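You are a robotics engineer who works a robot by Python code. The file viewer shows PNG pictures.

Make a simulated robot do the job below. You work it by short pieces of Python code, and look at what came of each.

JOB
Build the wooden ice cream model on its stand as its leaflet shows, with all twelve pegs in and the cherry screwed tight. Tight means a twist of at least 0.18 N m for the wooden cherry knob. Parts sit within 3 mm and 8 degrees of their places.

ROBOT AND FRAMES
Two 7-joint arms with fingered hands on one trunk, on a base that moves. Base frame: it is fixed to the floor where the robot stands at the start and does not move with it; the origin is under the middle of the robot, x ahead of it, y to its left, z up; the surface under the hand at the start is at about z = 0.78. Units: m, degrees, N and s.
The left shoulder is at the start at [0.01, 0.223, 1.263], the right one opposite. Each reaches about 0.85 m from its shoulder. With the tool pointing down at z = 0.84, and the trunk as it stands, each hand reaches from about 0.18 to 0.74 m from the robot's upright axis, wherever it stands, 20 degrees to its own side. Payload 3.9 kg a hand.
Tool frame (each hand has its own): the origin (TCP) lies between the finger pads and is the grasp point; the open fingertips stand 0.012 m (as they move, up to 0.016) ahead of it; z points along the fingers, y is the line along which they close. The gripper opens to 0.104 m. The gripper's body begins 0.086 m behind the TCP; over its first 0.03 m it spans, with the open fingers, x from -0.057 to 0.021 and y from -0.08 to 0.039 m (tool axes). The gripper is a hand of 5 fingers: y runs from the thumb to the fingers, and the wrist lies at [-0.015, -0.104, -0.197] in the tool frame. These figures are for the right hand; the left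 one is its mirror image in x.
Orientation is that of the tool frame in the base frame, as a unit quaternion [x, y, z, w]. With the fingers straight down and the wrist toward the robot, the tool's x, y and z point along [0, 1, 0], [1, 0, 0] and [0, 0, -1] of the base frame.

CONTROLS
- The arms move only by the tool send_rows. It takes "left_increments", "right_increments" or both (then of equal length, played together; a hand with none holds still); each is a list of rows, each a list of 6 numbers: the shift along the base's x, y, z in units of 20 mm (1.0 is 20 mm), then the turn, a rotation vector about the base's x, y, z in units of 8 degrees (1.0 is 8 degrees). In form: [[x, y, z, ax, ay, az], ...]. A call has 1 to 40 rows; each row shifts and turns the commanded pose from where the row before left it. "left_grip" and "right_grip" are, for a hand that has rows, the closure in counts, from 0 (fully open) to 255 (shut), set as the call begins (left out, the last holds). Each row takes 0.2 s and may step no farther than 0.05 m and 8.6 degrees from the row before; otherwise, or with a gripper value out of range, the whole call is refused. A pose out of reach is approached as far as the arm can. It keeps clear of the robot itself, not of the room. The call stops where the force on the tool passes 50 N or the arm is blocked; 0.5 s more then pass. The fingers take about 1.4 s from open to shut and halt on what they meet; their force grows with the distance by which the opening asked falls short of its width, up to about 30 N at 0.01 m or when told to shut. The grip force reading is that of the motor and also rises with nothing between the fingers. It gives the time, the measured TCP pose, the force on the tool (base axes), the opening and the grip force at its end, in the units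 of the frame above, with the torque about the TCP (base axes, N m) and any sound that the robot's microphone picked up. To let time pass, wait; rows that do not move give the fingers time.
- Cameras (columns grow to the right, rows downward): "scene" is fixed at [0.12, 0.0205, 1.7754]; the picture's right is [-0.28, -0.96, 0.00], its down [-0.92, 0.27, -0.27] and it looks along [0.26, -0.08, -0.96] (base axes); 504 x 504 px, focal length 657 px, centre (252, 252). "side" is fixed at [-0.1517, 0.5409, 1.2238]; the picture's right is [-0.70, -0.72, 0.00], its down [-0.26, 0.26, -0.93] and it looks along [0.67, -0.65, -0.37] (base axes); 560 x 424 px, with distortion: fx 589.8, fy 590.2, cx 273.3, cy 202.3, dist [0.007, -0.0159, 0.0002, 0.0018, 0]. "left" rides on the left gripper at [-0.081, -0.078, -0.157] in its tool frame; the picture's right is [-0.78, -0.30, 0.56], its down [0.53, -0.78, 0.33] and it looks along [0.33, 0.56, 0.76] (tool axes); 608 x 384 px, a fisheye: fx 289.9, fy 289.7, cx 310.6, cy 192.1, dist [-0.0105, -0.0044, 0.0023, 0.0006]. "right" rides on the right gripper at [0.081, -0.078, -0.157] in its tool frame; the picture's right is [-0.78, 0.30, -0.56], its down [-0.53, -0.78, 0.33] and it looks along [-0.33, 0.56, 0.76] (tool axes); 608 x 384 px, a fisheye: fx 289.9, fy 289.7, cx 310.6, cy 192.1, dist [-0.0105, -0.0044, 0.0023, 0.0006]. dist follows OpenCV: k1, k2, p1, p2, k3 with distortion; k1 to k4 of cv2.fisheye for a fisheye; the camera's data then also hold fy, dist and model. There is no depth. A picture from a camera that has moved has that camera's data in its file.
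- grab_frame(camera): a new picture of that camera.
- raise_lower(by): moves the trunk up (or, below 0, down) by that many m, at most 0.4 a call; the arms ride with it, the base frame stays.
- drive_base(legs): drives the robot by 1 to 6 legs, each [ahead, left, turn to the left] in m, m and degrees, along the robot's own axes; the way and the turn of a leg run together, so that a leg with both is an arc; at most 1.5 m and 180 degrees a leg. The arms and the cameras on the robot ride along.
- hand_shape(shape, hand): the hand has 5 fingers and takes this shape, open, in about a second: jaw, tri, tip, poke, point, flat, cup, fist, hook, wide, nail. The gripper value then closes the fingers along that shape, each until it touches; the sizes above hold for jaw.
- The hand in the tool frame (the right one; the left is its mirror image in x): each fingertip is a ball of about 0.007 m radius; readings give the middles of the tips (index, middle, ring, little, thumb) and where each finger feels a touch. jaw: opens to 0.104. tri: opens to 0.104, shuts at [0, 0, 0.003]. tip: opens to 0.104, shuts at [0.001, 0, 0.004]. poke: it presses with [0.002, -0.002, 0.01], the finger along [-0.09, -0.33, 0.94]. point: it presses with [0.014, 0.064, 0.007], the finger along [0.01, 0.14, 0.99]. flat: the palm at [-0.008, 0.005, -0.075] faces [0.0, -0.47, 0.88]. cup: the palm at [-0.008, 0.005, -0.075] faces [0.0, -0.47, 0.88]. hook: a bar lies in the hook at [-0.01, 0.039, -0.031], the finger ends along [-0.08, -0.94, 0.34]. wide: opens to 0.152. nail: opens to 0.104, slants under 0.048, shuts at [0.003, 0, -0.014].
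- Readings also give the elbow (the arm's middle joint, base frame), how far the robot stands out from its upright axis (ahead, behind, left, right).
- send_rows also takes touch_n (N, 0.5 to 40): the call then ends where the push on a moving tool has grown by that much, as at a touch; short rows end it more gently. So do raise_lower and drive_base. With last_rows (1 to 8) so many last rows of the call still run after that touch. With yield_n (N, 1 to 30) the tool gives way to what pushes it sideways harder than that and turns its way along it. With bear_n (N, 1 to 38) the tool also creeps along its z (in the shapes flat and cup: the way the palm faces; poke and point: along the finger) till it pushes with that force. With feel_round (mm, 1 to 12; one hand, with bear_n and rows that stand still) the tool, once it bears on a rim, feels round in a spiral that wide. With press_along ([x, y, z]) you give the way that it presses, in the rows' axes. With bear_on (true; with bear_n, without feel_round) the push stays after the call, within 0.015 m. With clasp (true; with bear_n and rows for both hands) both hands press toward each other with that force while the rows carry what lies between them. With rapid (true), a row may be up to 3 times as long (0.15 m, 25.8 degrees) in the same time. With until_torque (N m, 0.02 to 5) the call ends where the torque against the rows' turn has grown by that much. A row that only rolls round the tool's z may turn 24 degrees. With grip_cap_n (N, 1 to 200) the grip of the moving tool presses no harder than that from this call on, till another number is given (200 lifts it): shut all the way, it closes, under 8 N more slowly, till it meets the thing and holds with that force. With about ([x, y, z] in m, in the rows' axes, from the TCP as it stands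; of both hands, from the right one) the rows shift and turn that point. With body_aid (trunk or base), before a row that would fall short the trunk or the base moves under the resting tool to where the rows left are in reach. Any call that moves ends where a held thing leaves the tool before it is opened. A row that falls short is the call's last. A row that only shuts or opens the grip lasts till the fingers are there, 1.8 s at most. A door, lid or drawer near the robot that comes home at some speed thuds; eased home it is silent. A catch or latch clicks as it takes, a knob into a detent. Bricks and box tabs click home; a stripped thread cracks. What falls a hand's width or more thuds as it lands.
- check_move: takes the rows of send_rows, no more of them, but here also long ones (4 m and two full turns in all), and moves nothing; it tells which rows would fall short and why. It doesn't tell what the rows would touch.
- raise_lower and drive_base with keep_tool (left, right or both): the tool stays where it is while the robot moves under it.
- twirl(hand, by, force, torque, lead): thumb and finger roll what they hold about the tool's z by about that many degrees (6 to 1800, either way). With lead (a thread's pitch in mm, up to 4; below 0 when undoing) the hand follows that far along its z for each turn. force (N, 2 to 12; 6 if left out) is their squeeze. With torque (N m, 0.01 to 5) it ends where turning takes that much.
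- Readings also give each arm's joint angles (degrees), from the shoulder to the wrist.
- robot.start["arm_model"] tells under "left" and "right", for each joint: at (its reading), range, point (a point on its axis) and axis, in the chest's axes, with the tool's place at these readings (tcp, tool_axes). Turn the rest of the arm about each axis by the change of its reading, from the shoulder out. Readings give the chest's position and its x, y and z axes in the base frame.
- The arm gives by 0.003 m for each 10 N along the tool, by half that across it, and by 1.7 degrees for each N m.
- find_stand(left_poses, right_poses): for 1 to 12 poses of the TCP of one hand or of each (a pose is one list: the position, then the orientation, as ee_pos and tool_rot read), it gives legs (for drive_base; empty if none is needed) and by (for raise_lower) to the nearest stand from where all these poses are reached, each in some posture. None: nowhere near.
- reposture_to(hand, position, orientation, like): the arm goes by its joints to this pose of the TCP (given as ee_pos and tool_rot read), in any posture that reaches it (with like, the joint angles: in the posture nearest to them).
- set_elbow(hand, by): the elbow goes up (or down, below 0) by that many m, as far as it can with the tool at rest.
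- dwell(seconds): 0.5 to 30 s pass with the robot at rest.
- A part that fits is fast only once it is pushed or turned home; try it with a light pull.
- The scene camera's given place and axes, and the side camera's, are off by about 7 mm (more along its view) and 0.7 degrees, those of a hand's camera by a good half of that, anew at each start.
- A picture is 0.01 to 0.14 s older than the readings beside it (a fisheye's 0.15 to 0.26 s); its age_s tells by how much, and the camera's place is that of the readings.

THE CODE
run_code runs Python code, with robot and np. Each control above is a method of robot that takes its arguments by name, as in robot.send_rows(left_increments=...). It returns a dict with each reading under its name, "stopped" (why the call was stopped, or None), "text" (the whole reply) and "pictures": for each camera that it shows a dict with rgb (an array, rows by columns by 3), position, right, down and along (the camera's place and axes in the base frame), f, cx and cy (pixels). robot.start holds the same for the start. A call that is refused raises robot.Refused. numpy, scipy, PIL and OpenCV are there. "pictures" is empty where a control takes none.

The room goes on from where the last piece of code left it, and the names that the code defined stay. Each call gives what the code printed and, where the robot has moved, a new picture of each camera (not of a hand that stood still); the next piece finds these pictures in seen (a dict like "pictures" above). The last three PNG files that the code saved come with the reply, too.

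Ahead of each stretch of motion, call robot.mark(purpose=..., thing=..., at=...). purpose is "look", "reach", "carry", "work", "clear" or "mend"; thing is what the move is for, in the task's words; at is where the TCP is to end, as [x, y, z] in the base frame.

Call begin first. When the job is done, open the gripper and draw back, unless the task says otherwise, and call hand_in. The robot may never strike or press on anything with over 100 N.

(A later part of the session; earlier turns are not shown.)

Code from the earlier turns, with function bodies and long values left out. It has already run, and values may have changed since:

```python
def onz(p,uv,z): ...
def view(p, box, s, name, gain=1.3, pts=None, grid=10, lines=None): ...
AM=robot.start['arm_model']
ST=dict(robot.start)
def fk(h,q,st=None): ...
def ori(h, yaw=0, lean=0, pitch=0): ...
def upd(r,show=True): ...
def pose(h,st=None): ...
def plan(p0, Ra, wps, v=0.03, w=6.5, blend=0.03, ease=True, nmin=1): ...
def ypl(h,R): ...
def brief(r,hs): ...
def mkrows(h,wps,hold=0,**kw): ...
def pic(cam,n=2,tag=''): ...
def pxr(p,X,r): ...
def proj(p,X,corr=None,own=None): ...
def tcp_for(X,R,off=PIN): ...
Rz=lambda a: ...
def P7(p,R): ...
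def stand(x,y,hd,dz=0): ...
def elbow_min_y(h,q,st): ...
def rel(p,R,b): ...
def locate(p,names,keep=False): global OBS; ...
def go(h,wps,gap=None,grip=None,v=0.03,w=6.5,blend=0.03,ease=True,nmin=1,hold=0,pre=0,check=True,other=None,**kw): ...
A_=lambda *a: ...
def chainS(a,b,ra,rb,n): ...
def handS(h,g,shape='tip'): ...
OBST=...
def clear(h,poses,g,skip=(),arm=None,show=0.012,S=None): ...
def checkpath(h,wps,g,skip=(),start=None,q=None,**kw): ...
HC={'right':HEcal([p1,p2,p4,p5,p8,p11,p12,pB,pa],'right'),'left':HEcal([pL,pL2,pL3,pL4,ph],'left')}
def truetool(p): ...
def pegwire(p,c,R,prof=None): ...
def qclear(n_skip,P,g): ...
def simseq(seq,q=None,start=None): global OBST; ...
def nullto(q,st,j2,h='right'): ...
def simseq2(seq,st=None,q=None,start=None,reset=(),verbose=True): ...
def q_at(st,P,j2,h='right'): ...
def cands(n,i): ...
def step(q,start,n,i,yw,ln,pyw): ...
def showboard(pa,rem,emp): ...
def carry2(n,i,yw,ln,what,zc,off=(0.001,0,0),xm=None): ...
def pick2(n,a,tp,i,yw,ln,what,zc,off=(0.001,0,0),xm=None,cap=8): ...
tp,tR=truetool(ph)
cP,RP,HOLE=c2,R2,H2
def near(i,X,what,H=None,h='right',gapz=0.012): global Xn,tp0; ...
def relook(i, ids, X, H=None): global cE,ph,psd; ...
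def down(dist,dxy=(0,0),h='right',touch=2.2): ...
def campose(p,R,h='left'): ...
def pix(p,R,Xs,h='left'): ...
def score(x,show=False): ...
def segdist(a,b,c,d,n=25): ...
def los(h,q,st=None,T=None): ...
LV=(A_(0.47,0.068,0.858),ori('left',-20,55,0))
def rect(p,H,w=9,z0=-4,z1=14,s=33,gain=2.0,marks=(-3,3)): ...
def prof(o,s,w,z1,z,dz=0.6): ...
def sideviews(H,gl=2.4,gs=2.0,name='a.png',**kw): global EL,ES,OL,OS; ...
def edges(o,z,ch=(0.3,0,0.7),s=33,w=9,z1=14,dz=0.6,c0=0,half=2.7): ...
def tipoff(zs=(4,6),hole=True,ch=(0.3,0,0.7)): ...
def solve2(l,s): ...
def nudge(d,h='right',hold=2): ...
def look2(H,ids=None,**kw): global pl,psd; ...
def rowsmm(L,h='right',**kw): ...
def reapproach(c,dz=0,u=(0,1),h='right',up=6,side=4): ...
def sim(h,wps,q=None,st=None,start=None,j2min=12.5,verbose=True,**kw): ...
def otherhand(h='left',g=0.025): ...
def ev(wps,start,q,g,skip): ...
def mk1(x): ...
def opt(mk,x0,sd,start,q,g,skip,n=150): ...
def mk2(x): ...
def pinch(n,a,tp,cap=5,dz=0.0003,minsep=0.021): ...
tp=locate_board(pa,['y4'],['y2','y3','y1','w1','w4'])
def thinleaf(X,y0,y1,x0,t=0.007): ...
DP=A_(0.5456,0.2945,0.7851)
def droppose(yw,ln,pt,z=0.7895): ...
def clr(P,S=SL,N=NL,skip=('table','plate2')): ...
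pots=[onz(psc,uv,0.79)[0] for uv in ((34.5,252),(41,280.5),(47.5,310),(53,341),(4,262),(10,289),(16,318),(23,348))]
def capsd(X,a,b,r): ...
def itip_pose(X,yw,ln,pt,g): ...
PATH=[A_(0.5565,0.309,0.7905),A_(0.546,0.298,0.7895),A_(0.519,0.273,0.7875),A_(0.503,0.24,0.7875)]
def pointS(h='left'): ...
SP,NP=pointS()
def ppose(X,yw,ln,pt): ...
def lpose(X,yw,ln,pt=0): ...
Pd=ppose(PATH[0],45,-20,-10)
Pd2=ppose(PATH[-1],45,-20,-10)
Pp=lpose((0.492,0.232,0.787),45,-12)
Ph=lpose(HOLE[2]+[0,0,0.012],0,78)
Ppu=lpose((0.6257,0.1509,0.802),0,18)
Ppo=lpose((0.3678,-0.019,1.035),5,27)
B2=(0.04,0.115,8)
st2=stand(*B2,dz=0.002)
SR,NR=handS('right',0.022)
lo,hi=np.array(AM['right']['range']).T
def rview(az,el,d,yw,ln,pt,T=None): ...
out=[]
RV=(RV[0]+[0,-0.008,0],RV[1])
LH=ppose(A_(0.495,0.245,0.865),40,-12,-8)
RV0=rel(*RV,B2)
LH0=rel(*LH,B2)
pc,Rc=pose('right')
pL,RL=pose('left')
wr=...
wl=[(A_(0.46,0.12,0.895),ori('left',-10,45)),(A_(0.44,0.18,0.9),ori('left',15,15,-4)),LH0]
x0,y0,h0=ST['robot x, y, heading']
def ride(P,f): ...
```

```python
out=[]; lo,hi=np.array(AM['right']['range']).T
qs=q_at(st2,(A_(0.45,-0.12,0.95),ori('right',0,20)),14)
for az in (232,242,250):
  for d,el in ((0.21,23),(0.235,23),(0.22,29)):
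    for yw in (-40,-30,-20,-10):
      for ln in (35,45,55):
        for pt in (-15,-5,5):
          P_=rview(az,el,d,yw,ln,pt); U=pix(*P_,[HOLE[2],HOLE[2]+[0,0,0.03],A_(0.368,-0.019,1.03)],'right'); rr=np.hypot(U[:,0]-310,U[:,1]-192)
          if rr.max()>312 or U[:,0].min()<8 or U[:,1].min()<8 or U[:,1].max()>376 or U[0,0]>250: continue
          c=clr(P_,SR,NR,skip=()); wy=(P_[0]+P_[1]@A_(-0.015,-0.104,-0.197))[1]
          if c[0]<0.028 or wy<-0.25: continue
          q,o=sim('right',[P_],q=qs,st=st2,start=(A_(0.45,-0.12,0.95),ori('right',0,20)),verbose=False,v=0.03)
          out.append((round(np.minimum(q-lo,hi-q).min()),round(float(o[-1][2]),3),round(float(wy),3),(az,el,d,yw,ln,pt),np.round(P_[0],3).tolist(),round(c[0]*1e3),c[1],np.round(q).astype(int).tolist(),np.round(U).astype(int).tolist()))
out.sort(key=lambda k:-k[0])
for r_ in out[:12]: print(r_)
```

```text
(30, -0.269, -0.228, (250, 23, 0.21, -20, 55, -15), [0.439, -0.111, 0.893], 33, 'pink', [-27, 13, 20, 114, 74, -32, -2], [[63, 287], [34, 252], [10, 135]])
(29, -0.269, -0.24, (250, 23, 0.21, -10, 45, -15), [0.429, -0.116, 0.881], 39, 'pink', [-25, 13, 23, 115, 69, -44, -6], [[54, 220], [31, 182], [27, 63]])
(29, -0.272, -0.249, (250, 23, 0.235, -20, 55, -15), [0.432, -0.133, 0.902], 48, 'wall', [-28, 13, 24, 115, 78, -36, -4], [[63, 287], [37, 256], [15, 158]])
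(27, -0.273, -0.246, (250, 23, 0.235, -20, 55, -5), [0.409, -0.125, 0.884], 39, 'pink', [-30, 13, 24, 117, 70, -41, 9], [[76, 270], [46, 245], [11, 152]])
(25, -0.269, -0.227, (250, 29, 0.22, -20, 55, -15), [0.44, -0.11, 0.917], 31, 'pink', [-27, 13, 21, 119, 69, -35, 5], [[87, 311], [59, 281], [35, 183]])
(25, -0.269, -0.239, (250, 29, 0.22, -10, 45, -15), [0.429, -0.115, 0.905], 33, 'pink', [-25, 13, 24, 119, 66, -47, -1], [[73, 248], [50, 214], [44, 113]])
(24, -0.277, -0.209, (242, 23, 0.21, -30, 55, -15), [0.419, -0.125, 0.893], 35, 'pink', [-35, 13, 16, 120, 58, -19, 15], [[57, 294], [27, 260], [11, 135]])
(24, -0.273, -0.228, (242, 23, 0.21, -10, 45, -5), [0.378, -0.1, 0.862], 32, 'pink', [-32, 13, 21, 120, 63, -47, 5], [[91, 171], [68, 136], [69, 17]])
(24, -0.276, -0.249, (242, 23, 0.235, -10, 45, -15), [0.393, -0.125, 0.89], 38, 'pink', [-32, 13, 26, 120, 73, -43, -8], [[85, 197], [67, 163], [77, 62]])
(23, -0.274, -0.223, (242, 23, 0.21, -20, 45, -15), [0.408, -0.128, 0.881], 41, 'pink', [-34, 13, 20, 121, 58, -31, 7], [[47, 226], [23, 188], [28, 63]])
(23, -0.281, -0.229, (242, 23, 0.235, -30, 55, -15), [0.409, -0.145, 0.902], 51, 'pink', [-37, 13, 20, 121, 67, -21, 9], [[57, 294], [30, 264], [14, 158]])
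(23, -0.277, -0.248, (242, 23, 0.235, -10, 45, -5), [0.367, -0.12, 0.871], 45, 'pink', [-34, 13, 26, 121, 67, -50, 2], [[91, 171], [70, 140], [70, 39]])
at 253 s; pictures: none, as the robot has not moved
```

```python
RV=rview(242,23,0.21,-10,45,-5)
LH=ppose(A_(0.5,0.25,0.865),25,-5,-12)
RV0=rel(*RV,B2); LH0=rel(*LH,B2); print(RV0[0],ypl('right',RV0[1]),LH0[0],ypl('left',LH0[1]))
wr=[(pc+[0.003,0.003,0.05],Rc),(A_(0.42,-0.02,1.02),ori('right',5,-3,-5)),(A_(0.385,-0.105,0.995),ori('right',-5,15,-5)),(A_(0.32,-0.125,0.925),ori('right',-14,36,-5)),RV0]
q,o=checkpath('right',wr,0.022,skip=('pink',),blend=0.015)
wl=[(A_(0.46,0.12,0.895),ori('left',-10,45)),(A_(0.43,0.18,0.895),ori('left',8,15,-6)),LH0]
q,o=checkpath('left',wl,0.022,blend=0.02)
clear('right',[ride(RV0,f) for f in np.linspace(0,1.1,12)],0.022,show=0.04); clear('left',[ride(LH0,f) for f in np.linspace(0,1.1,12)],0.022,show=0.04,S=(SP,NP))
q2,o=sim('left',[ppose(A_(0.54,0.285,0.83),42,-18,-12),ppose(PATH[0],45,-20,-12),ppose(PATH[2],42,-15,-10),ppose(PATH[3],35,-8,-8)],q=q,st=st2,start=LH)
# hand to hand while both move
A1=plan(pc,Rc,wr,v=0.028,blend=0.015); A2=[(pL,RL)]*4+plan(pL,RL,wl,v=0.028,blend=0.02,nmin=len(A1)-4)
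S1,_=handS('right',0.022); S2,_=handS('left',0.022)
print([round(float((np.linalg.norm((S1[:,:3]@a_[1].T+a_[0])[:,None]-(S2[:,:3]@b_[1].T+b_[0])[None],axis=2)-S1[:,3:]-S2[:,3]).min()),3) for a_,b_ in zip(A1,A2)])
```

```text
[ 0.2709 -0.1008  0.8617] [-18.  45.  -5.] [0.377  0.2242 0.8531] [ 17.  -5. -12.]
sim end q [-33.  13.  21. 121.  63. -46.   4.] elbow [-0.181 -0.143  0.986] | min elbow edge y -0.277 at x 0.04 min wrist y -0.219 limit margin [ 33  36 117  15 101   7 148]
   clear: [('peg1', 1.2, 'ttip', 0)]
sim end q [  36.   20.  -77.  107.   -9. -101.   87.] elbow [0.167 0.474 1.013] | min elbow edge y 0.388 at x 0.20 min wrist y 0.180 limit margin [102  39  70  35  69  14  85]
   clear: ('leaflet', 30)
   clear: [('pink', 31.1, 'thumb', 11), ('cone', 32.0, 'ttip', 11)]
   clear: ('pink', 54)
sim end q [  38.    9.  -82.   84.   -4. -100.   98.] elbow [0.211 0.398 1.01 ] | min elbow edge y 0.297 at x 0.23 min wrist y 0.126 limit margin [103  25  65  42 155   8  74]
[0.099, 0.104, 0.129, 0.162, 0.178, 0.198, 0.224, 0.237, 0.244, 0.253, 0.261, 0.257, 0.253, 0.246, 0.236]
at 253 s; pictures: none, as the robot has not moved
```

```python
robot.mark(purpose='clear',thing='yellow peg',at=list(RV0[0]))
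r=go('right',wr,gap=0.023,pre=2,v=0.028,blend=0.015,other=dict(wps=wl,pre=5,v=0.028,blend=0.02))
robot.mark(purpose='mend',thing='fallen white peg',at=list(LH[0]))
r=upd(robot.hand_shape(shape='point',hand='left'),False); print(r['left_fingertips'],r['left_finger_gap'])
print(ST['right_joint angles'], elbow_min_y('right',np.array(ST['right_joint angles']),ST), elbow_min_y('right',np.array(ST['right_joint angles']),st2))
```

```text
t 259.2 right [ 0.2692 -0.1002  0.8631] yaw/lean/pitch [-17.87  44.93  -5.34] F [0.3, -1.5, -0.2] T [0.01, 0.01, 0.0] gap 0.0198 gf 0.1 
   q [-32.7, 11.5, 22.0, 121.4, 63.4, -47.5, 3.5] elbow [-0.1801, -0.1374, 0.9839] stopped None
t 259.2 left [0.3787 0.223  0.8538] yaw/lean/pitch [ 16.56  -5.23 -12.17] F [-0.2, -0.2, -0.3] T [-0.03, 0.02, -0.01] gap 0.0225 gf 0.1 
   q [36.8, 19.8, -77.2, 106.4, -9.3, -101.1, 86.4] elbow [0.1672, 0.475, 1.0128] stopped None
   > left joints allow a turn about the tool's z of: [270.0, -50.0]
   > right joints allow a turn about the tool's z of: [90.0, -190.0]
   > stops so far: 1
[[-0.014, 0.0683, -0.0018], [0.0092, -0.0076, -0.0529], [0.025, -0.0096, -0.0576], [0.0374, -0.0095, -0.0603], [-0.0171, 0.0344, -0.027]] 0.0
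[-32.7, 11.5, 22.0, 121.4, 63.4, -47.5, 3.4] -0.20878333741436994 -0.2682772695639733
at 261 s; pictures: scene, right, left, side
```

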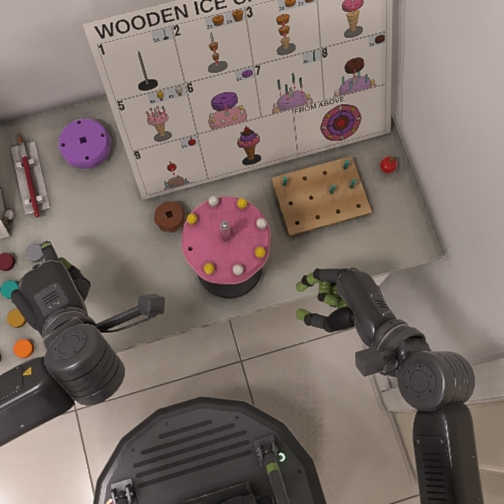

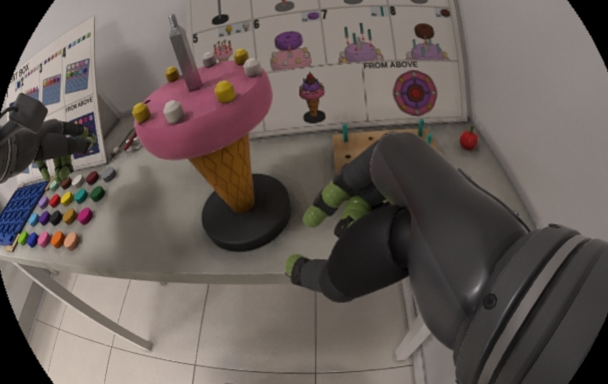

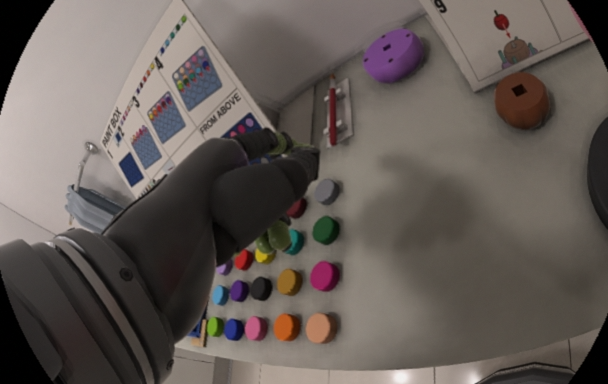

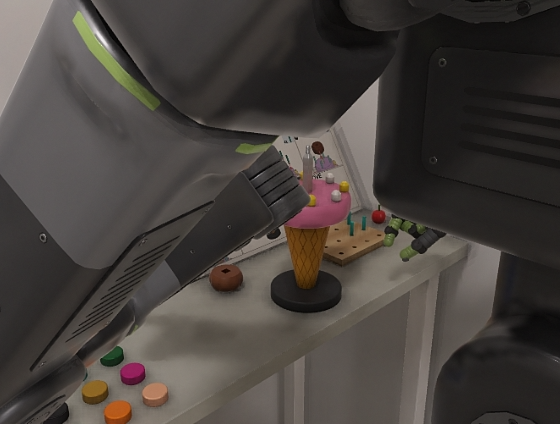

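```python
r=upd(robot.drive_base(legs=[[0.0707,-0.0494,8]]),False); brief(r,['left','right']); print(r['robot x, y, heading'],r['chest position'])
r=upd(robot.dwell(seconds=0.5),False)
def pointS():
    S,N=handS('left',0.02); keep=~np.isin(N,['itip','index','ttip','thumb']); S=list(S[keep]); N=list(N[keep])
    def ad(nm,L): S.extend(L); N.extend([nm]*len(L))
    ad('itip',[[-0.014,0.0683,-0.0018,0.0075]]); ad('index',chainS((-0.014,0.065,-0.016),(-0.013,0.056,-0.042),0.0085,0.0095,3)+chainS((-0.013,0.056,-0.042),(-0.011,0.03,-0.08),0.0095,0.013,4))
    ad('thumb',[[-0.0171,0.0344,-0.027,0.008]]+chainS((-0.016,0.013,-0.032),(-0.012,-0.02,-0.052),0.011,0.012,4)+chainS((-0.012,-0.02,-0.052),(-0.004,-0.03,-0.1),0.014,0.019,4))
    return np.array(S),np.array(N)
SP,NP=pointS(); ITIP=A_(-0.014,0.0683,-0.0018)
def spheres(p,S,P_):
    X=S[:,:3]@P_[1].T+P_[0]; L=[]
    for x,r_ in zip(X,S[:,3]):
        u=proj(p,x)[0]; k=pxr(p,x,r_); a_=np.linspace(0,2*np.pi,20); L.append(u+k*np.stack([np.cos(a_),np.sin(a_)],1))
    return L
pl=pic('left',6); psc=pic('scene',6); m=np.isin(NP,['itip','index','thumb'])
view(pl,(150,60,450,320),3.6,'a.png',1.5,lines=spheres(pl,SP[m],pose('left')),pts=proj(pl,DP),grid=20)
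view(psc,(-2,170,150,340),6,'b.png',1.4,lines=spheres(psc,SP[m],pose('left')),pts=proj(psc,DP),grid=20)
```

```text
t 262.5 left [0.4407 0.2323 0.8527] yaw/lean/pitch [ 24.28  -5.13 -12.16] F [-0.3, -0.9, -1.5] T [-0.01, -0.01, -0.01] gap 0.0 gf 0.1 
   q [36.9, 19.8, -77.2, 106.3, -9.2, -101.0, 86.4] elbow [0.1968, 0.455, 1.0139] stopped None
t 262.5 right [ 0.3776 -0.1049  0.8628] yaw/lean/pitch [-10.2   45.21  -5.08] F [0.2, 0.2, 0.3] T [-0.01, -0.02, -0.03] gap 0.0198 gf 0.1 
   q [-32.5, 11.5, 22.0, 121.3, 63.2, -47.7, 3.8] elbow [-0.0643, -0.2023, 0.9845] stopped None
   > stops so far: 1
[0.0386, 0.1122, 7.8] [0.0102, 0.1082, 1.2622]
at 263 s; pictures: scene, right, left, side, a.png, b.png
```

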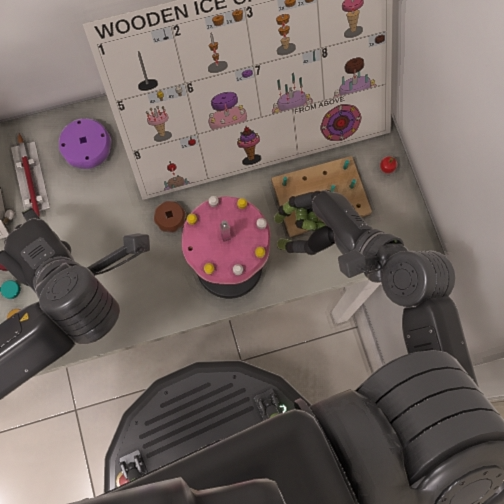

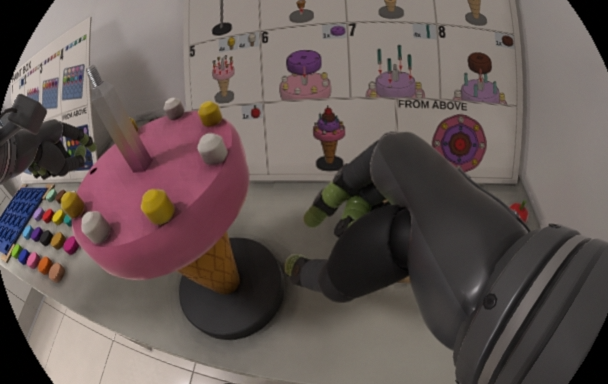

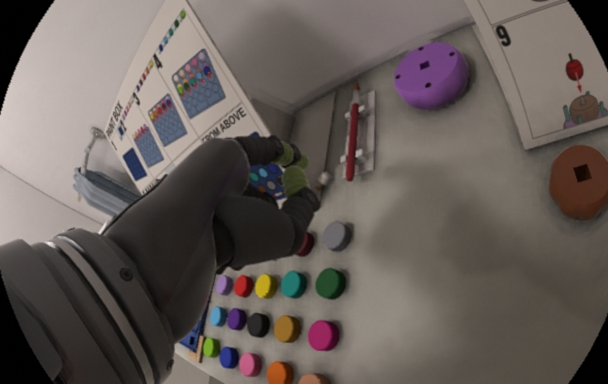

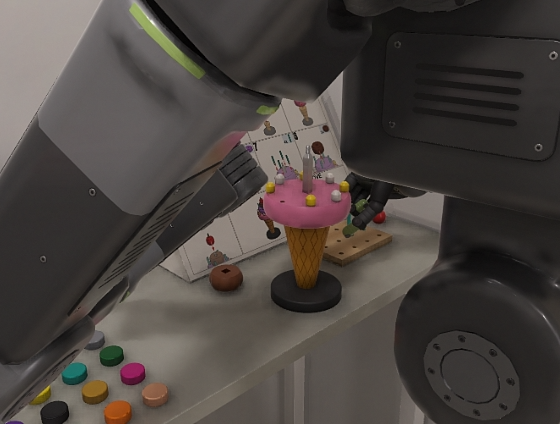

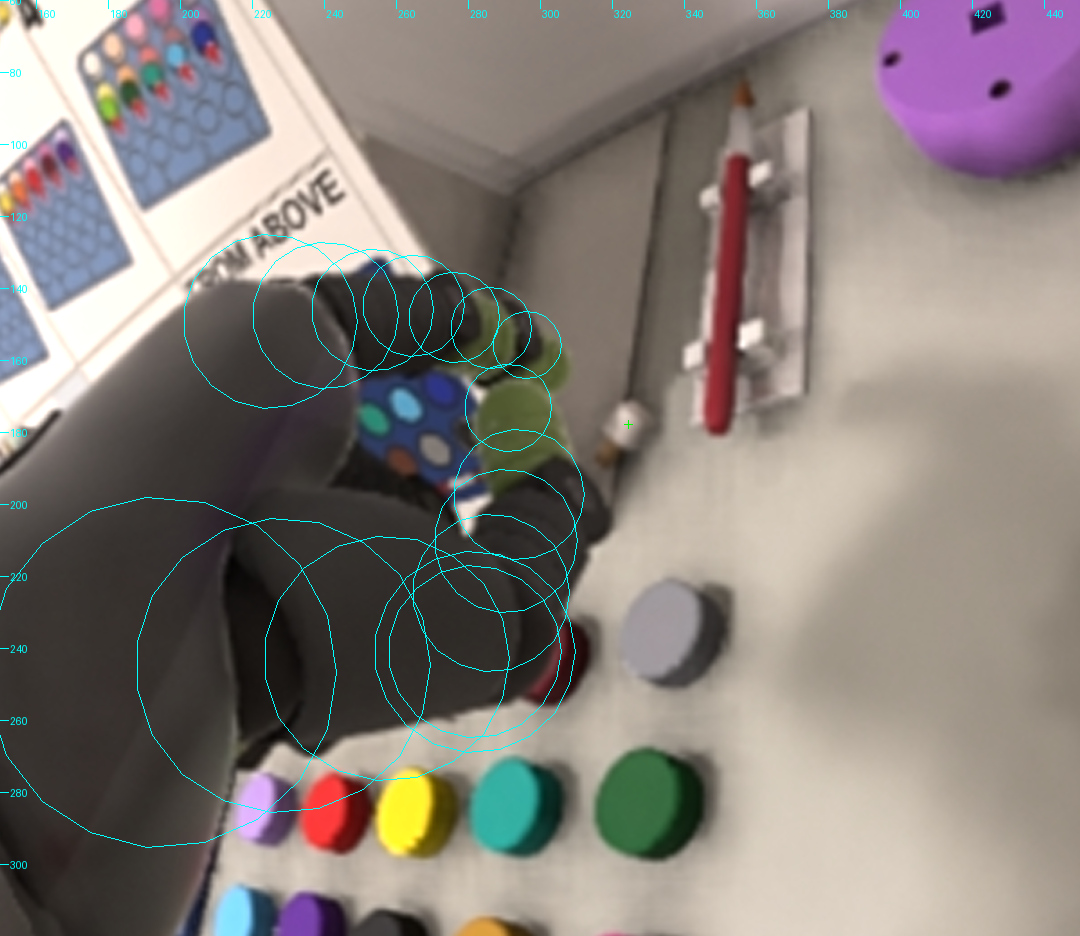

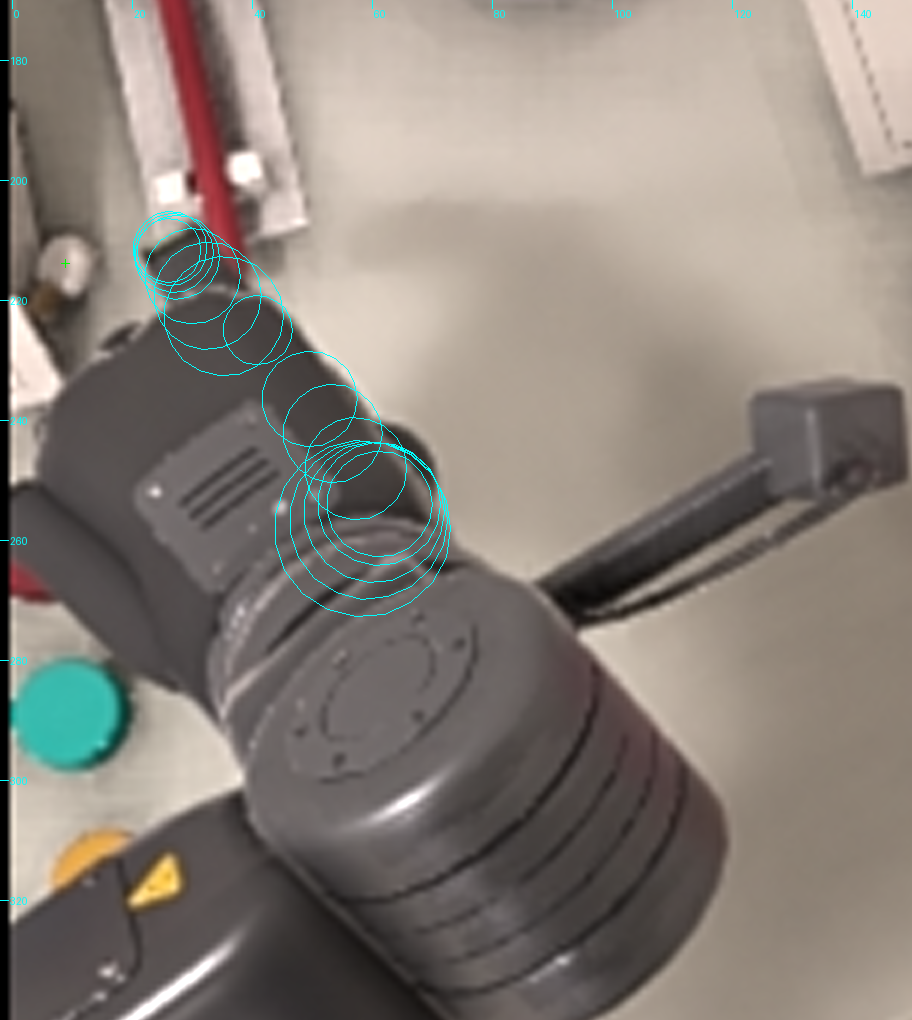

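```python
SP=np.vstack([SP,[[-0.018,0.012,-0.027,0.011]]]); NP=np.append(NP,'thumb')
def clr2(P):
    X=SP[:,:3]@P[1].T+P[0]; out=[]
    for n in ('leaflet2','pen','pots','leaflet','pink','peg1','peg2','br','pu','table'):
        if n not in OBST: continue
        d=OBST[n](X)-SP[:,3]
        if n=='table': d=d[~np.isin(NP,['itip','index'])]; out.append((d.min(),n,'')); continue
        j=d.argmin(); out.append((d[j],n,str(NP[j])))
    return sorted(out)
PATH=[A_(0.5565,0.3085,0.7905),A_(0.546,0.297,0.789),A_(0.532,0.284,0.7875),A_(0.519,0.271,0.7875),A_(0.510,0.256,0.7875),A_(0.503,0.24,0.7875)]
ql=np.array(ST['left_joint angles'])
for X in [A_(0.54,0.285,0.84),A_(0.556,0.303,0.81)]+PATH:
    L=[]
    for yw in range(10,71,10):
        for ln in range(-35,6,5):
            for pt in range(-15,11,5):
                c=clr2(ppose(X,yw,ln,pt)); L.append((round(c[0][0]*1e3,1),c[0][1:],yw,ln,pt))
    L.sort(reverse=True); print(X,[(float(l[0]),)+l[1:] for l in L[:4]])
```

```text
[0.54  0.285 0.84 ] [(10.0, ('leaflet2', 'itip'), 70, 5, 10), (10.0, ('leaflet2', 'itip'), 70, 5, 5), (10.0, ('leaflet2', 'itip'), 70, 5, 0), (10.0, ('leaflet2', 'itip'), 70, 5, -5)]
[0.556 0.303 0.81 ] [(9.8, ('leaflet2', 'index'), 70, -35, 10), (8.2, ('leaflet2', 'index'), 70, -30, 5), (8.1, ('leaflet2', 'index'), 40, -35, 10), (7.8, ('leaflet2', 'index'), 40, -35, 5)]
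[0.5565 0.3085 0.7905] [(7.6, ('leaflet2', 'curled'), 20, -35, -10), (7.5, ('pen', 'thumb'), 30, -30, -10), (6.7, ('leaflet2', 'curled'), 70, -30, 10), (6.6, ('pen', 'thumb'), 30, -35, -5)]
[0.546 0.297 0.789] [(11.9, ('leaflet2', 'index'), 30, -35, 10), (11.2, ('leaflet2', 'index'), 20, -35, 10), (10.9, ('leaflet2', 'index'), 20, -35, 5), (10.7, ('leaflet2', 'index'), 30, -30, 10)]
[0.532  0.284  0.7875] [(9.8, ('pen', 'itip'), 70, 5, 10), (9.8, ('pen', 'itip'), 70, 0, 10), (9.8, ('pen', 'itip'), 60, 5, 5), (9.8, ('pen', 'itip'), 60, 0, 10)]
[0.519  0.271  0.7875] [(13.5, ('pen', 'index'), 10, 5, 5), (13.3, ('pen', 'index'), 20, 5, 5), (13.2, ('pen', 'index'), 10, 5, 10), (13.1, ('pen', 'index'), 20, 5, 10)]
[0.51   0.256  0.7875] [(10.9, ('pen', 'itip'), 60, 5, -5), (10.9, ('pen', 'itip'), 50, 5, 0), (10.9, ('pen', 'itip'), 50, 5, -5), (10.9, ('pen', 'itip'), 50, 5, -10)]
[0.503  0.24   0.7875] [(18.0, ('pen', 'itip'), 70, 5, 5), (18.0, ('pen', 'itip'), 60, 5, 5), (18.0, ('pen', 'itip'), 60, 5, 0), (18.0, ('pen', 'itip'), 60, 0, 0)]
at 263 s; pictures: none, as the robot has not moved
```

```python
OBST['dp']=lambda X:np.minimum(capsd(X,DP+[0.002,-0.0016,0],DP+[-0.002,0.0016,0],0.0068),capsd(X,DP,A_(0.5365,0.302,0.785),0.003))
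OD=(30,-32,-5)
win=[ppose(A_(0.535,0.268,0.84),28,-22,-8),ppose(A_(0.558,0.29,0.815),*OD),ppose(A_(0.560,0.305,0.801),*OD)]
wst=[ppose(A_(0.5585,0.3105,0.792),*OD)]
wdr=[ppose(PATH[0],*OD),ppose(PATH[1],30,-31,-2),ppose(PATH[2],28,-22,1),ppose(PATH[3],26,-12,2),ppose(PATH[4],25,-8,2),ppose(PATH[5],25,-8,2)]
def chk(wps,start=None,q=None,skip=('table',),S=None,**kw):
    start=start or pose('left'); q,o=sim('left',wps,start=start,q=q,v=0.005,blend=0.003); clear('left',plan(*start,wps,v=0.005,blend=0.003),0,skip,arm=o,S=S or (SP,NP),show=0.014); return q
q=chk(win); q=chk(wst,win[-1],q); q=chk(wdr,wst[-1],q,skip=('table','dp','plate2'))
print(robot.check_move(left_increments=mkrows('left',win+wst+wdr,v=0.01,blend=0.003))['text'])
```

```text
sim end q [  45.    4.  -77.   67.   -1. -103.   72.] elbow [0.25  0.372 1.034] | min elbow edge y 0.300 at x 0.25 min wrist y 0.128 limit margin [103  26  70  39 155   7  86]
   clear: [('dp', 9.2, 'itip', 20), ('pen', 9.7, 'thumb', 20), ('leaflet2', 10.2, 'index', 20), ('plate2', 11.9, 'itip', 20)]
sim end q [  44.    5.  -77.   66.   -1. -102.   73.] elbow [0.247 0.374 1.031] | min elbow edge y 0.307 at x 0.25 min wrist y 0.144 limit margin [110  27  70  64 163  12  99]
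   clear: [('plate2', 2.9, 'itip', 3), ('leaflet2', 4.9, 'curled', 3), ('dp', 7.4, 'itip', 2), ('pen', 8.4, 'thumb', 2)]
sim end q [ 34.  16. -72.  94.   2. -95.  81.] elbow [0.193 0.429 1.002] | min elbow edge y 0.308 at x 0.25 min wrist y 0.143 limit margin [100  28  70  50 161  12  91]
   clear: [('leaflet2', 6.5, 'curled', 0), ('pen', 7.7, 'index', 12), ('pots', 12.6, 'thumb', 7)]
every row is in reach
left fingertips at the last pose, as now bent (base frame): [[0.498, 0.238, 0.786], [0.431, 0.223, 0.848], [0.422, 0.235, 0.857], [0.417, 0.245, 0.862], [0.473, 0.219, 0.814]]
at 263 s; pictures: scene, side
```

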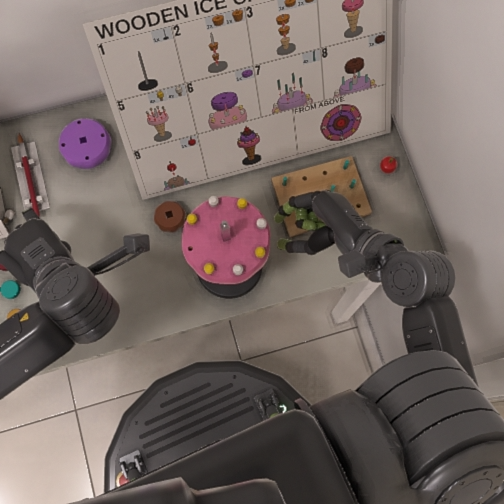

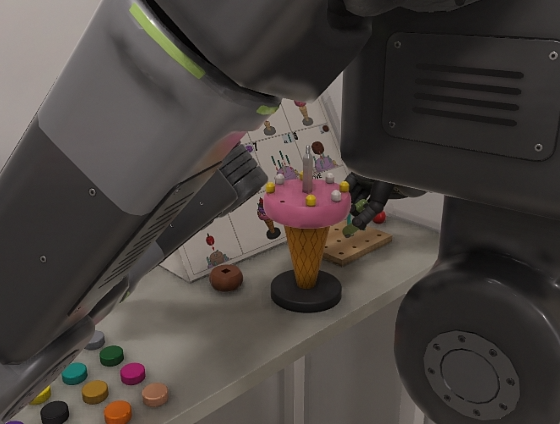

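```python
robot.mark(purpose='mend',thing='fallen white peg',at=list(wst[0][0]))
r=go('left',win[:1],v=0.015,w=5)
r=go('left',win[1:],v=0.005,w=3,blend=0.003,touch_n=3,ease=False,hold=2)
pl=pic('left',6); psc=pic('scene',6); m=np.isin(NP,['itip'])
locate(pl,['pu','br','pu1','pu2','pu3']); tp,tR=truetool(pl); print((tp-pose('left')[0])*1e3,tp+tR@ITIP)
view(pl,(220,90,400,270),6,'a.png',1.8,lines=spheres(pl,SP[m],(tp,tR)),pts=proj(pl,DP),grid=20)
view(psc,(-2,170,80,260),10,'b.png',1.4,lines=spheres(psc,SP[m],(tp,tR)),pts=proj(psc,DP),grid=10)
```

```text
t 264.8 left [0.4684 0.2475 0.8348] yaw/lean/pitch [ 28.23 -22.02  -8.07] F [-0.2, -0.7, 0.3] T [0.05, 0.02, -0.02] gap 0.0 gf 0.0 
   q [41.8, 9.2, -76.1, 86.2, -4.5, -108.4, 77.6] elbow [0.235, 0.3994, 1.0218] stopped None
   > left joints allow a turn about the tool's z of: [190.0, -30.0]
   > stops so far: 1
t 267.8 left [0.4953 0.282  0.8011] yaw/lean/pitch [ 29.87 -31.9   -4.89] F [0.1, 0.2, 0.2] T [-0.01, 0.0, 0.0] gap 0.0 gf 0.0 
   q [44.0, 4.6, -75.6, 67.6, -2.2, -103.4, 71.7] elbow [0.2466, 0.3745, 1.0298] stopped None
   > left_mean force: [0.1, -0.09, 0.4]
   > right_mean force: [0.42, 0.0, -0.24]
   > left joints allow a turn about the tool's z of: [140.0, -40.0]
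   > stops so far: 1
Traceback (most recent call last):
  File "code177", line 5, in <module>
    locate(pl,['pu','br','pu1','pu2','pu3']); tp,tR=truetool(pl); print((tp-pose('left')[0])*1e3,tp+tR@ITIP)
    ~~~~~~^^^^^^^^^^^^^^^^^^^^^^^^^^^^^^^^^^
  File "code29", line 22, in locate
    q=least_squares(lambda x:np.concatenate([((proj(p,X,own=x)-U)/sg).ravel(),x/po]),np.zeros(6),loss='cauchy',f_scale=1.5,x_scale=0.001)
  File "code29", line 22, in <lambda>
    q=least_squares(lambda x:np.concatenate([((proj(p,X,own=x)-U)/sg).ravel(),x/po]),np.zeros(6),loss='cauchy',f_scale=1.5,x_scale=0.001)
                                               ~~~~^^^^^^^^^^^
  File "code19", line 17, in proj
    R,t=RT(p,corr,own); return proj_c(p,(np.atleast_2d(X)-t)@R)
                                         ~~~~~~~~~~~~~~~~^~
ValueError: operands could not be broadcast together with shapes (1,0) (3,)
at 268 s; pictures: scene, left, side
```

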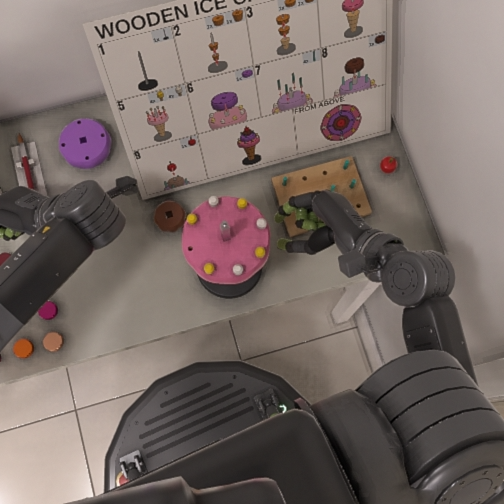

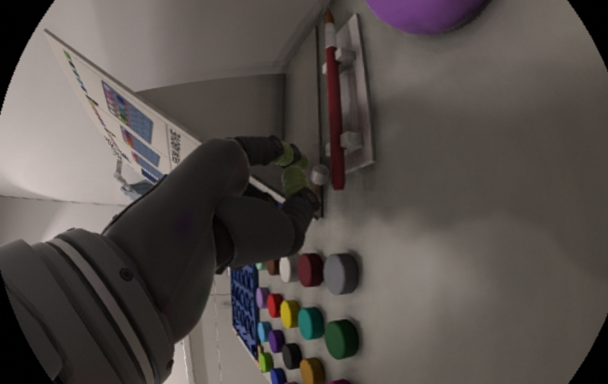

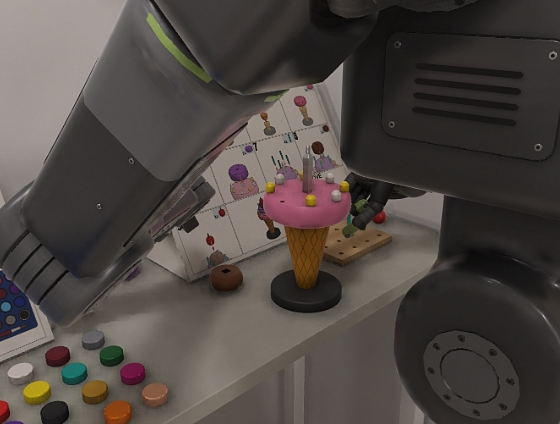

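```python
pl['own']=np.zeros(6); tp,tR=pose('left')
marks=np.array([DP,pots[0],pots[1],pots[4],[0.5418,0.2708,0.781],[0.5448,0.2327,0.781],[0.5111,0.3021,0.781],[0.56,0.3012,0.781],[0.6,0.3012,0.781],[0.6726,0.2492,0.797]])
view(pl,(250,110,390,300),6,'a.png',1.9,lines=spheres(pl,SP[m],(tp,tR)),pts=proj(pl,marks),grid=10)
```

```text
at 268 s; pictures: a.png
```

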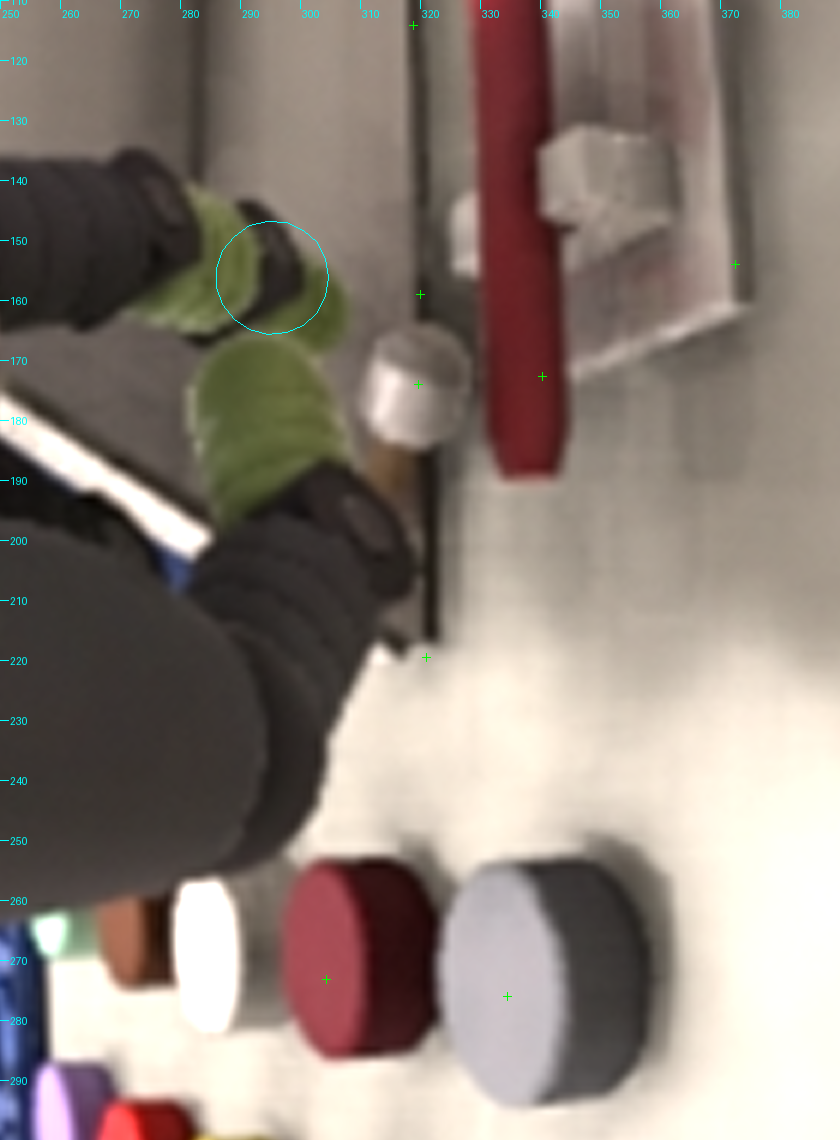

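```python
wps=[ppose(A_(0.5585,0.3095,0.7935),*OD),ppose(A_(0.5558,0.3075,0.7915),*OD),ppose(A_(0.549,0.2995,0.7905),30,-31,-3)]
r=go('left',wps,v=0.0015,w=2,blend=0.001,touch_n=2,ease=False,hold=2)
pl=pic('left',6); view(pl,(250,110,390,250),7,'a.png',1.9,pts=proj(pl,marks),grid=10); print(ST.get('left_touch'))
```

```text
t 271.9 left [0.4834 0.2762 0.7922] yaw/lean/pitch [ 29.82 -31.33  -3.67] F [-1.0, -0.6, 2.1] T [0.05, -0.15, -0.02] gap 0.0 gf 0.1 
   q [43.2, 5.0, -76.5, 68.9, -1.0, -103.6, 73.1] elbow [0.2442, 0.3769, 1.0284] stopped stopped in row 18 (left hand): the force on the tool changed by as much as was asked; the commanded pose now lies on the row's line, as far along as the tool got
   > left_mean force: [0.7, 0.84, 2.06]
   > left_touch: [[-0.0169, 0.0666, 0.0057], -, -, -, -]
   > right_mean force: [0.16, -0.26, 0.08]
   > left joints allow a turn about the tool's z of: [140.0, -40.0]
   > stops so far: 1
   > stopped in row 18 (left hand): the force on the tool changed by as much as was asked; the commanded pose now lies on the row's line, as far along as the tool got
[[-0.0169, 0.0666, 0.0057], None, None, None, None]
at 272 s; pictures: scene, left, side, a.png
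```

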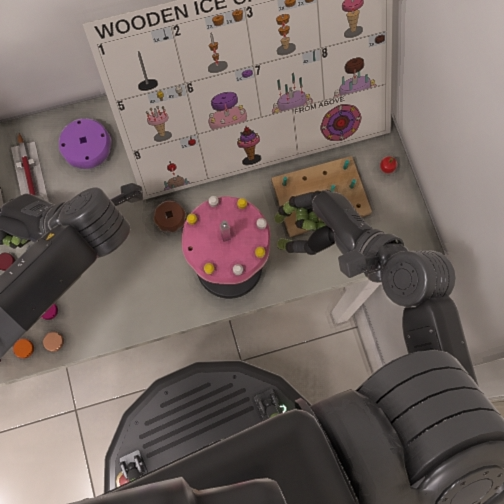

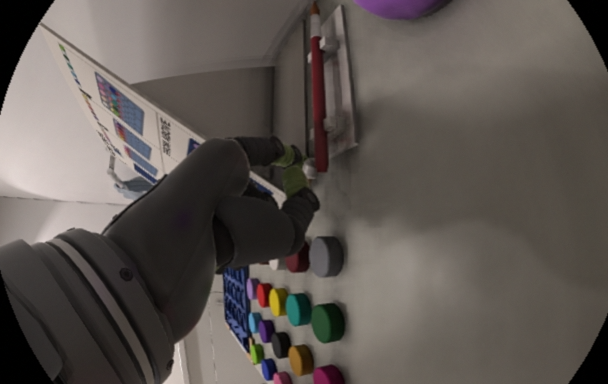

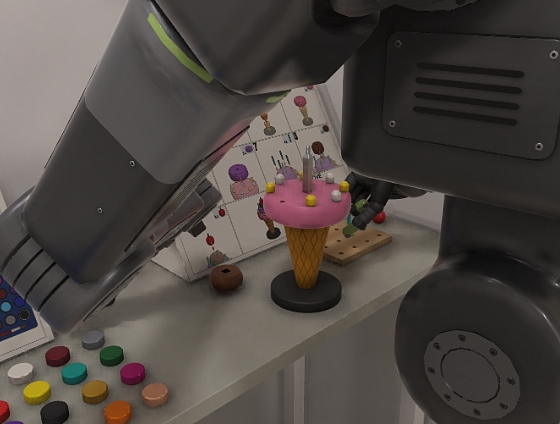

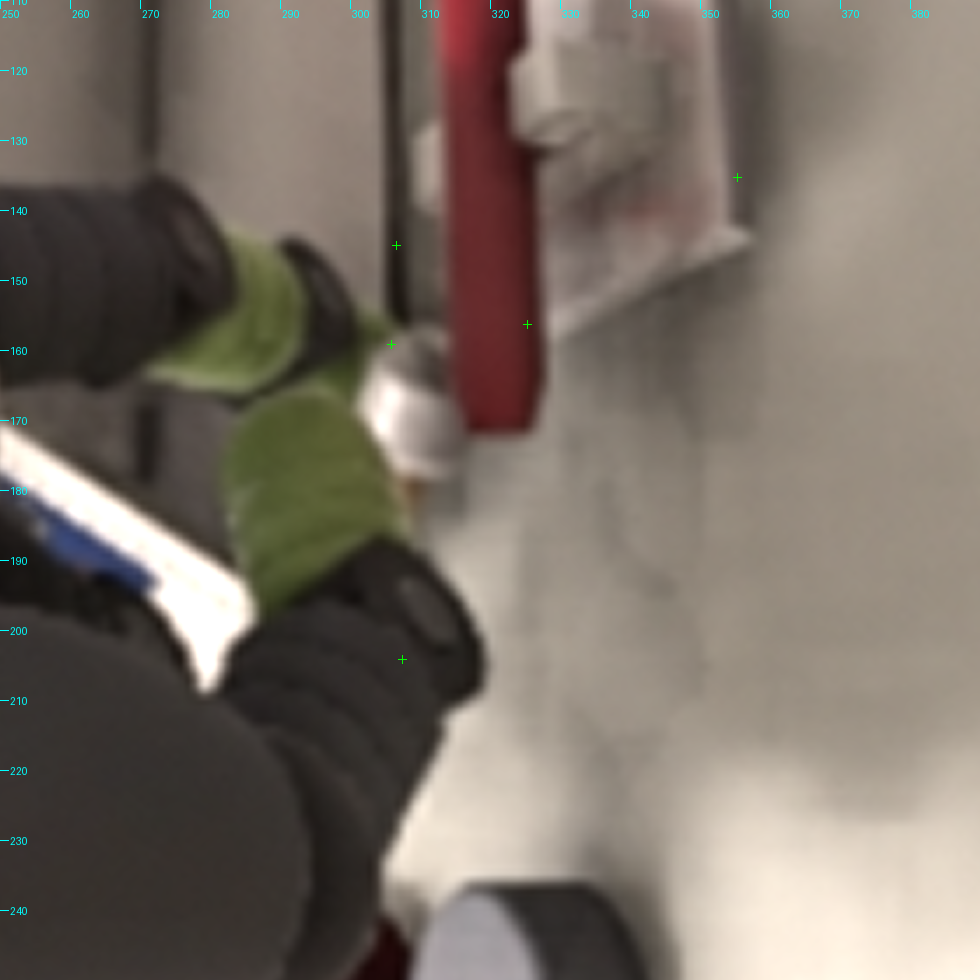

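```python
tp,tR=pose('left'); print('tip',tp+tR@ITIP,'touch',tp+tR@np.array(ST['left_touch'][0]))
print(onz(pl,(309.5,167.5),0.7851))
```

```text
tip [0.5493 0.2991 0.7908] touch [0.5475 0.2997 0.7828]
[[0.5374 0.2887 0.7851]]
at 272 s; pictures: none, as the robot has not moved
```

```python
wps=[ppose(A_(0.5475,0.297,0.7917),30,-31,-3),ppose(A_(0.543,0.2925,0.7905),30,-29,-1),ppose(A_(0.538,0.288,0.789),29,-26,0),ppose(A_(0.528,0.279,0.7888),27,-18,1)]
chk(wps,skip=('table','dp','plate2'))
r=go('left',wps,v=0.002,w=1.5,blend=0.001,touch_n=2.5,ease=False,hold=2)
pl=pic('left',6); view(pl,(250,110,390,250),7,'a.png',1.6,pts=proj(pl,marks),grid=10); print(ST.get('left_touch'))
```

```text
sim end q [ 39.  13. -72.  85.   3. -98.  76.] elbow [0.216 0.418 1.015] | min elbow edge y 0.307 at x 0.24 min wrist y 0.141 limit margin [105  28  71  59 161  11  96]
   clear: [('pen', 8.8, 'thumb', 1), ('leaflet2', 10.5, 'index', 0), ('pots', 13.9, 'thumb', 5)]
t 275.9 left [0.4609 0.2621 0.7918] yaw/lean/pitch [ 27.3  -18.05   0.9 ] F [-0.3, -0.1, 0.2] T [0.01, -0.03, 0.0] gap 0.0 gf 0.0 
   q [38.3, 13.3, -71.6, 85.3, 1.8, -98.8, 75.3] elbow [0.2155, 0.419, 1.0137] stopped None
   > left_mean force: [-0.17, -0.37, -0.06]
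   > right_mean force: [0.3, 0.19, -0.25]
   > left joints allow a turn about the tool's z of: [160.0, -40.0]
   > stops so far: 1
[[-0.0169, 0.0666, 0.0057], None, None, None, None]
at 276 s; pictures: scene, left, side, a.png
```

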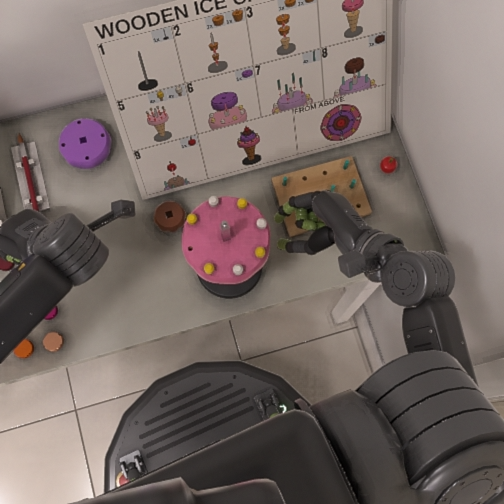

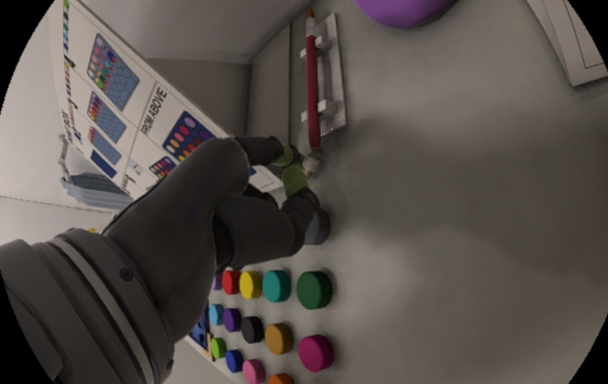

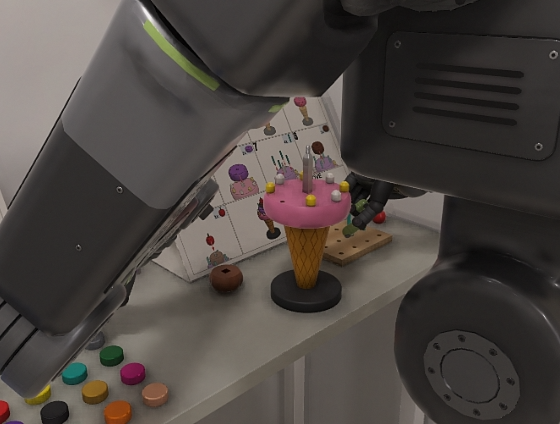

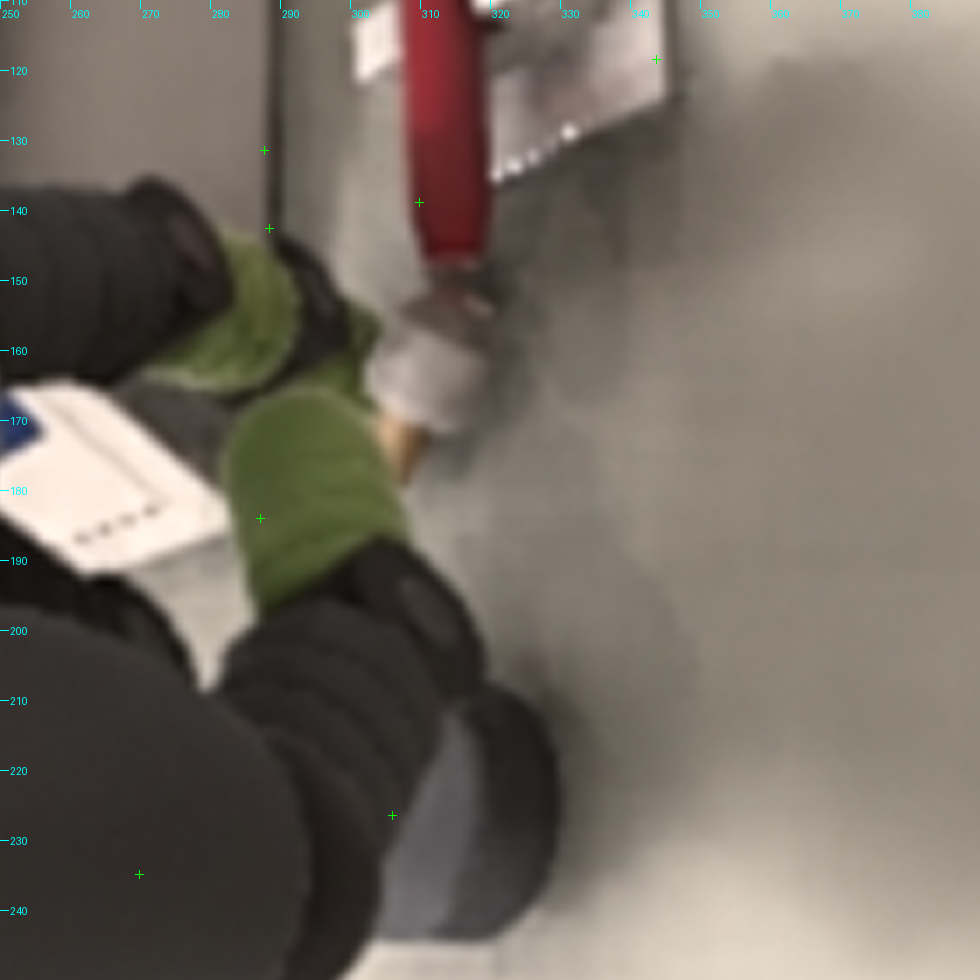

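```python
def lying(p,uh,ut):
    H_=onz(p,uh,0.7851)[0]; T_=onz(p,ut,0.7851)[0]; v=T_-H_; az=np.degrees(np.arctan2(v[1],v[0])); print('head',H_,'axis',round(az),'len',round(np.linalg.norm(v)*1e3,1)); return H_,az
def wire_lying(p,H_,az,tilt=0):
    a_=A_(np.cos(np.radians(az))*np.cos(np.radians(tilt)),np.sin(np.radians(az))*np.cos(np.radians(tilt)),-np.sin(np.radians(tilt))); z=-a_; x=np.cross([0,0,1],z); x/=np.linalg.norm(x); R=np.stack([x,np.cross(z,x),z],1)
    return pegwire(p,H_+a_*0.0052,R)
H_,az=lying(pl,(312,161),(305,177)); tp,tR=pose('left'); print(tp+tR@ITIP)
view(pl,(280,130,340,200),12,'a.png',1.8,lines=wire_lying(pl,H_,az),grid=10)
```

```text
head [0.5202 0.2642 0.7851] axis 140 len 13.7
[0.5279 0.2811 0.7881]
at 276 s; pictures: a.png
```

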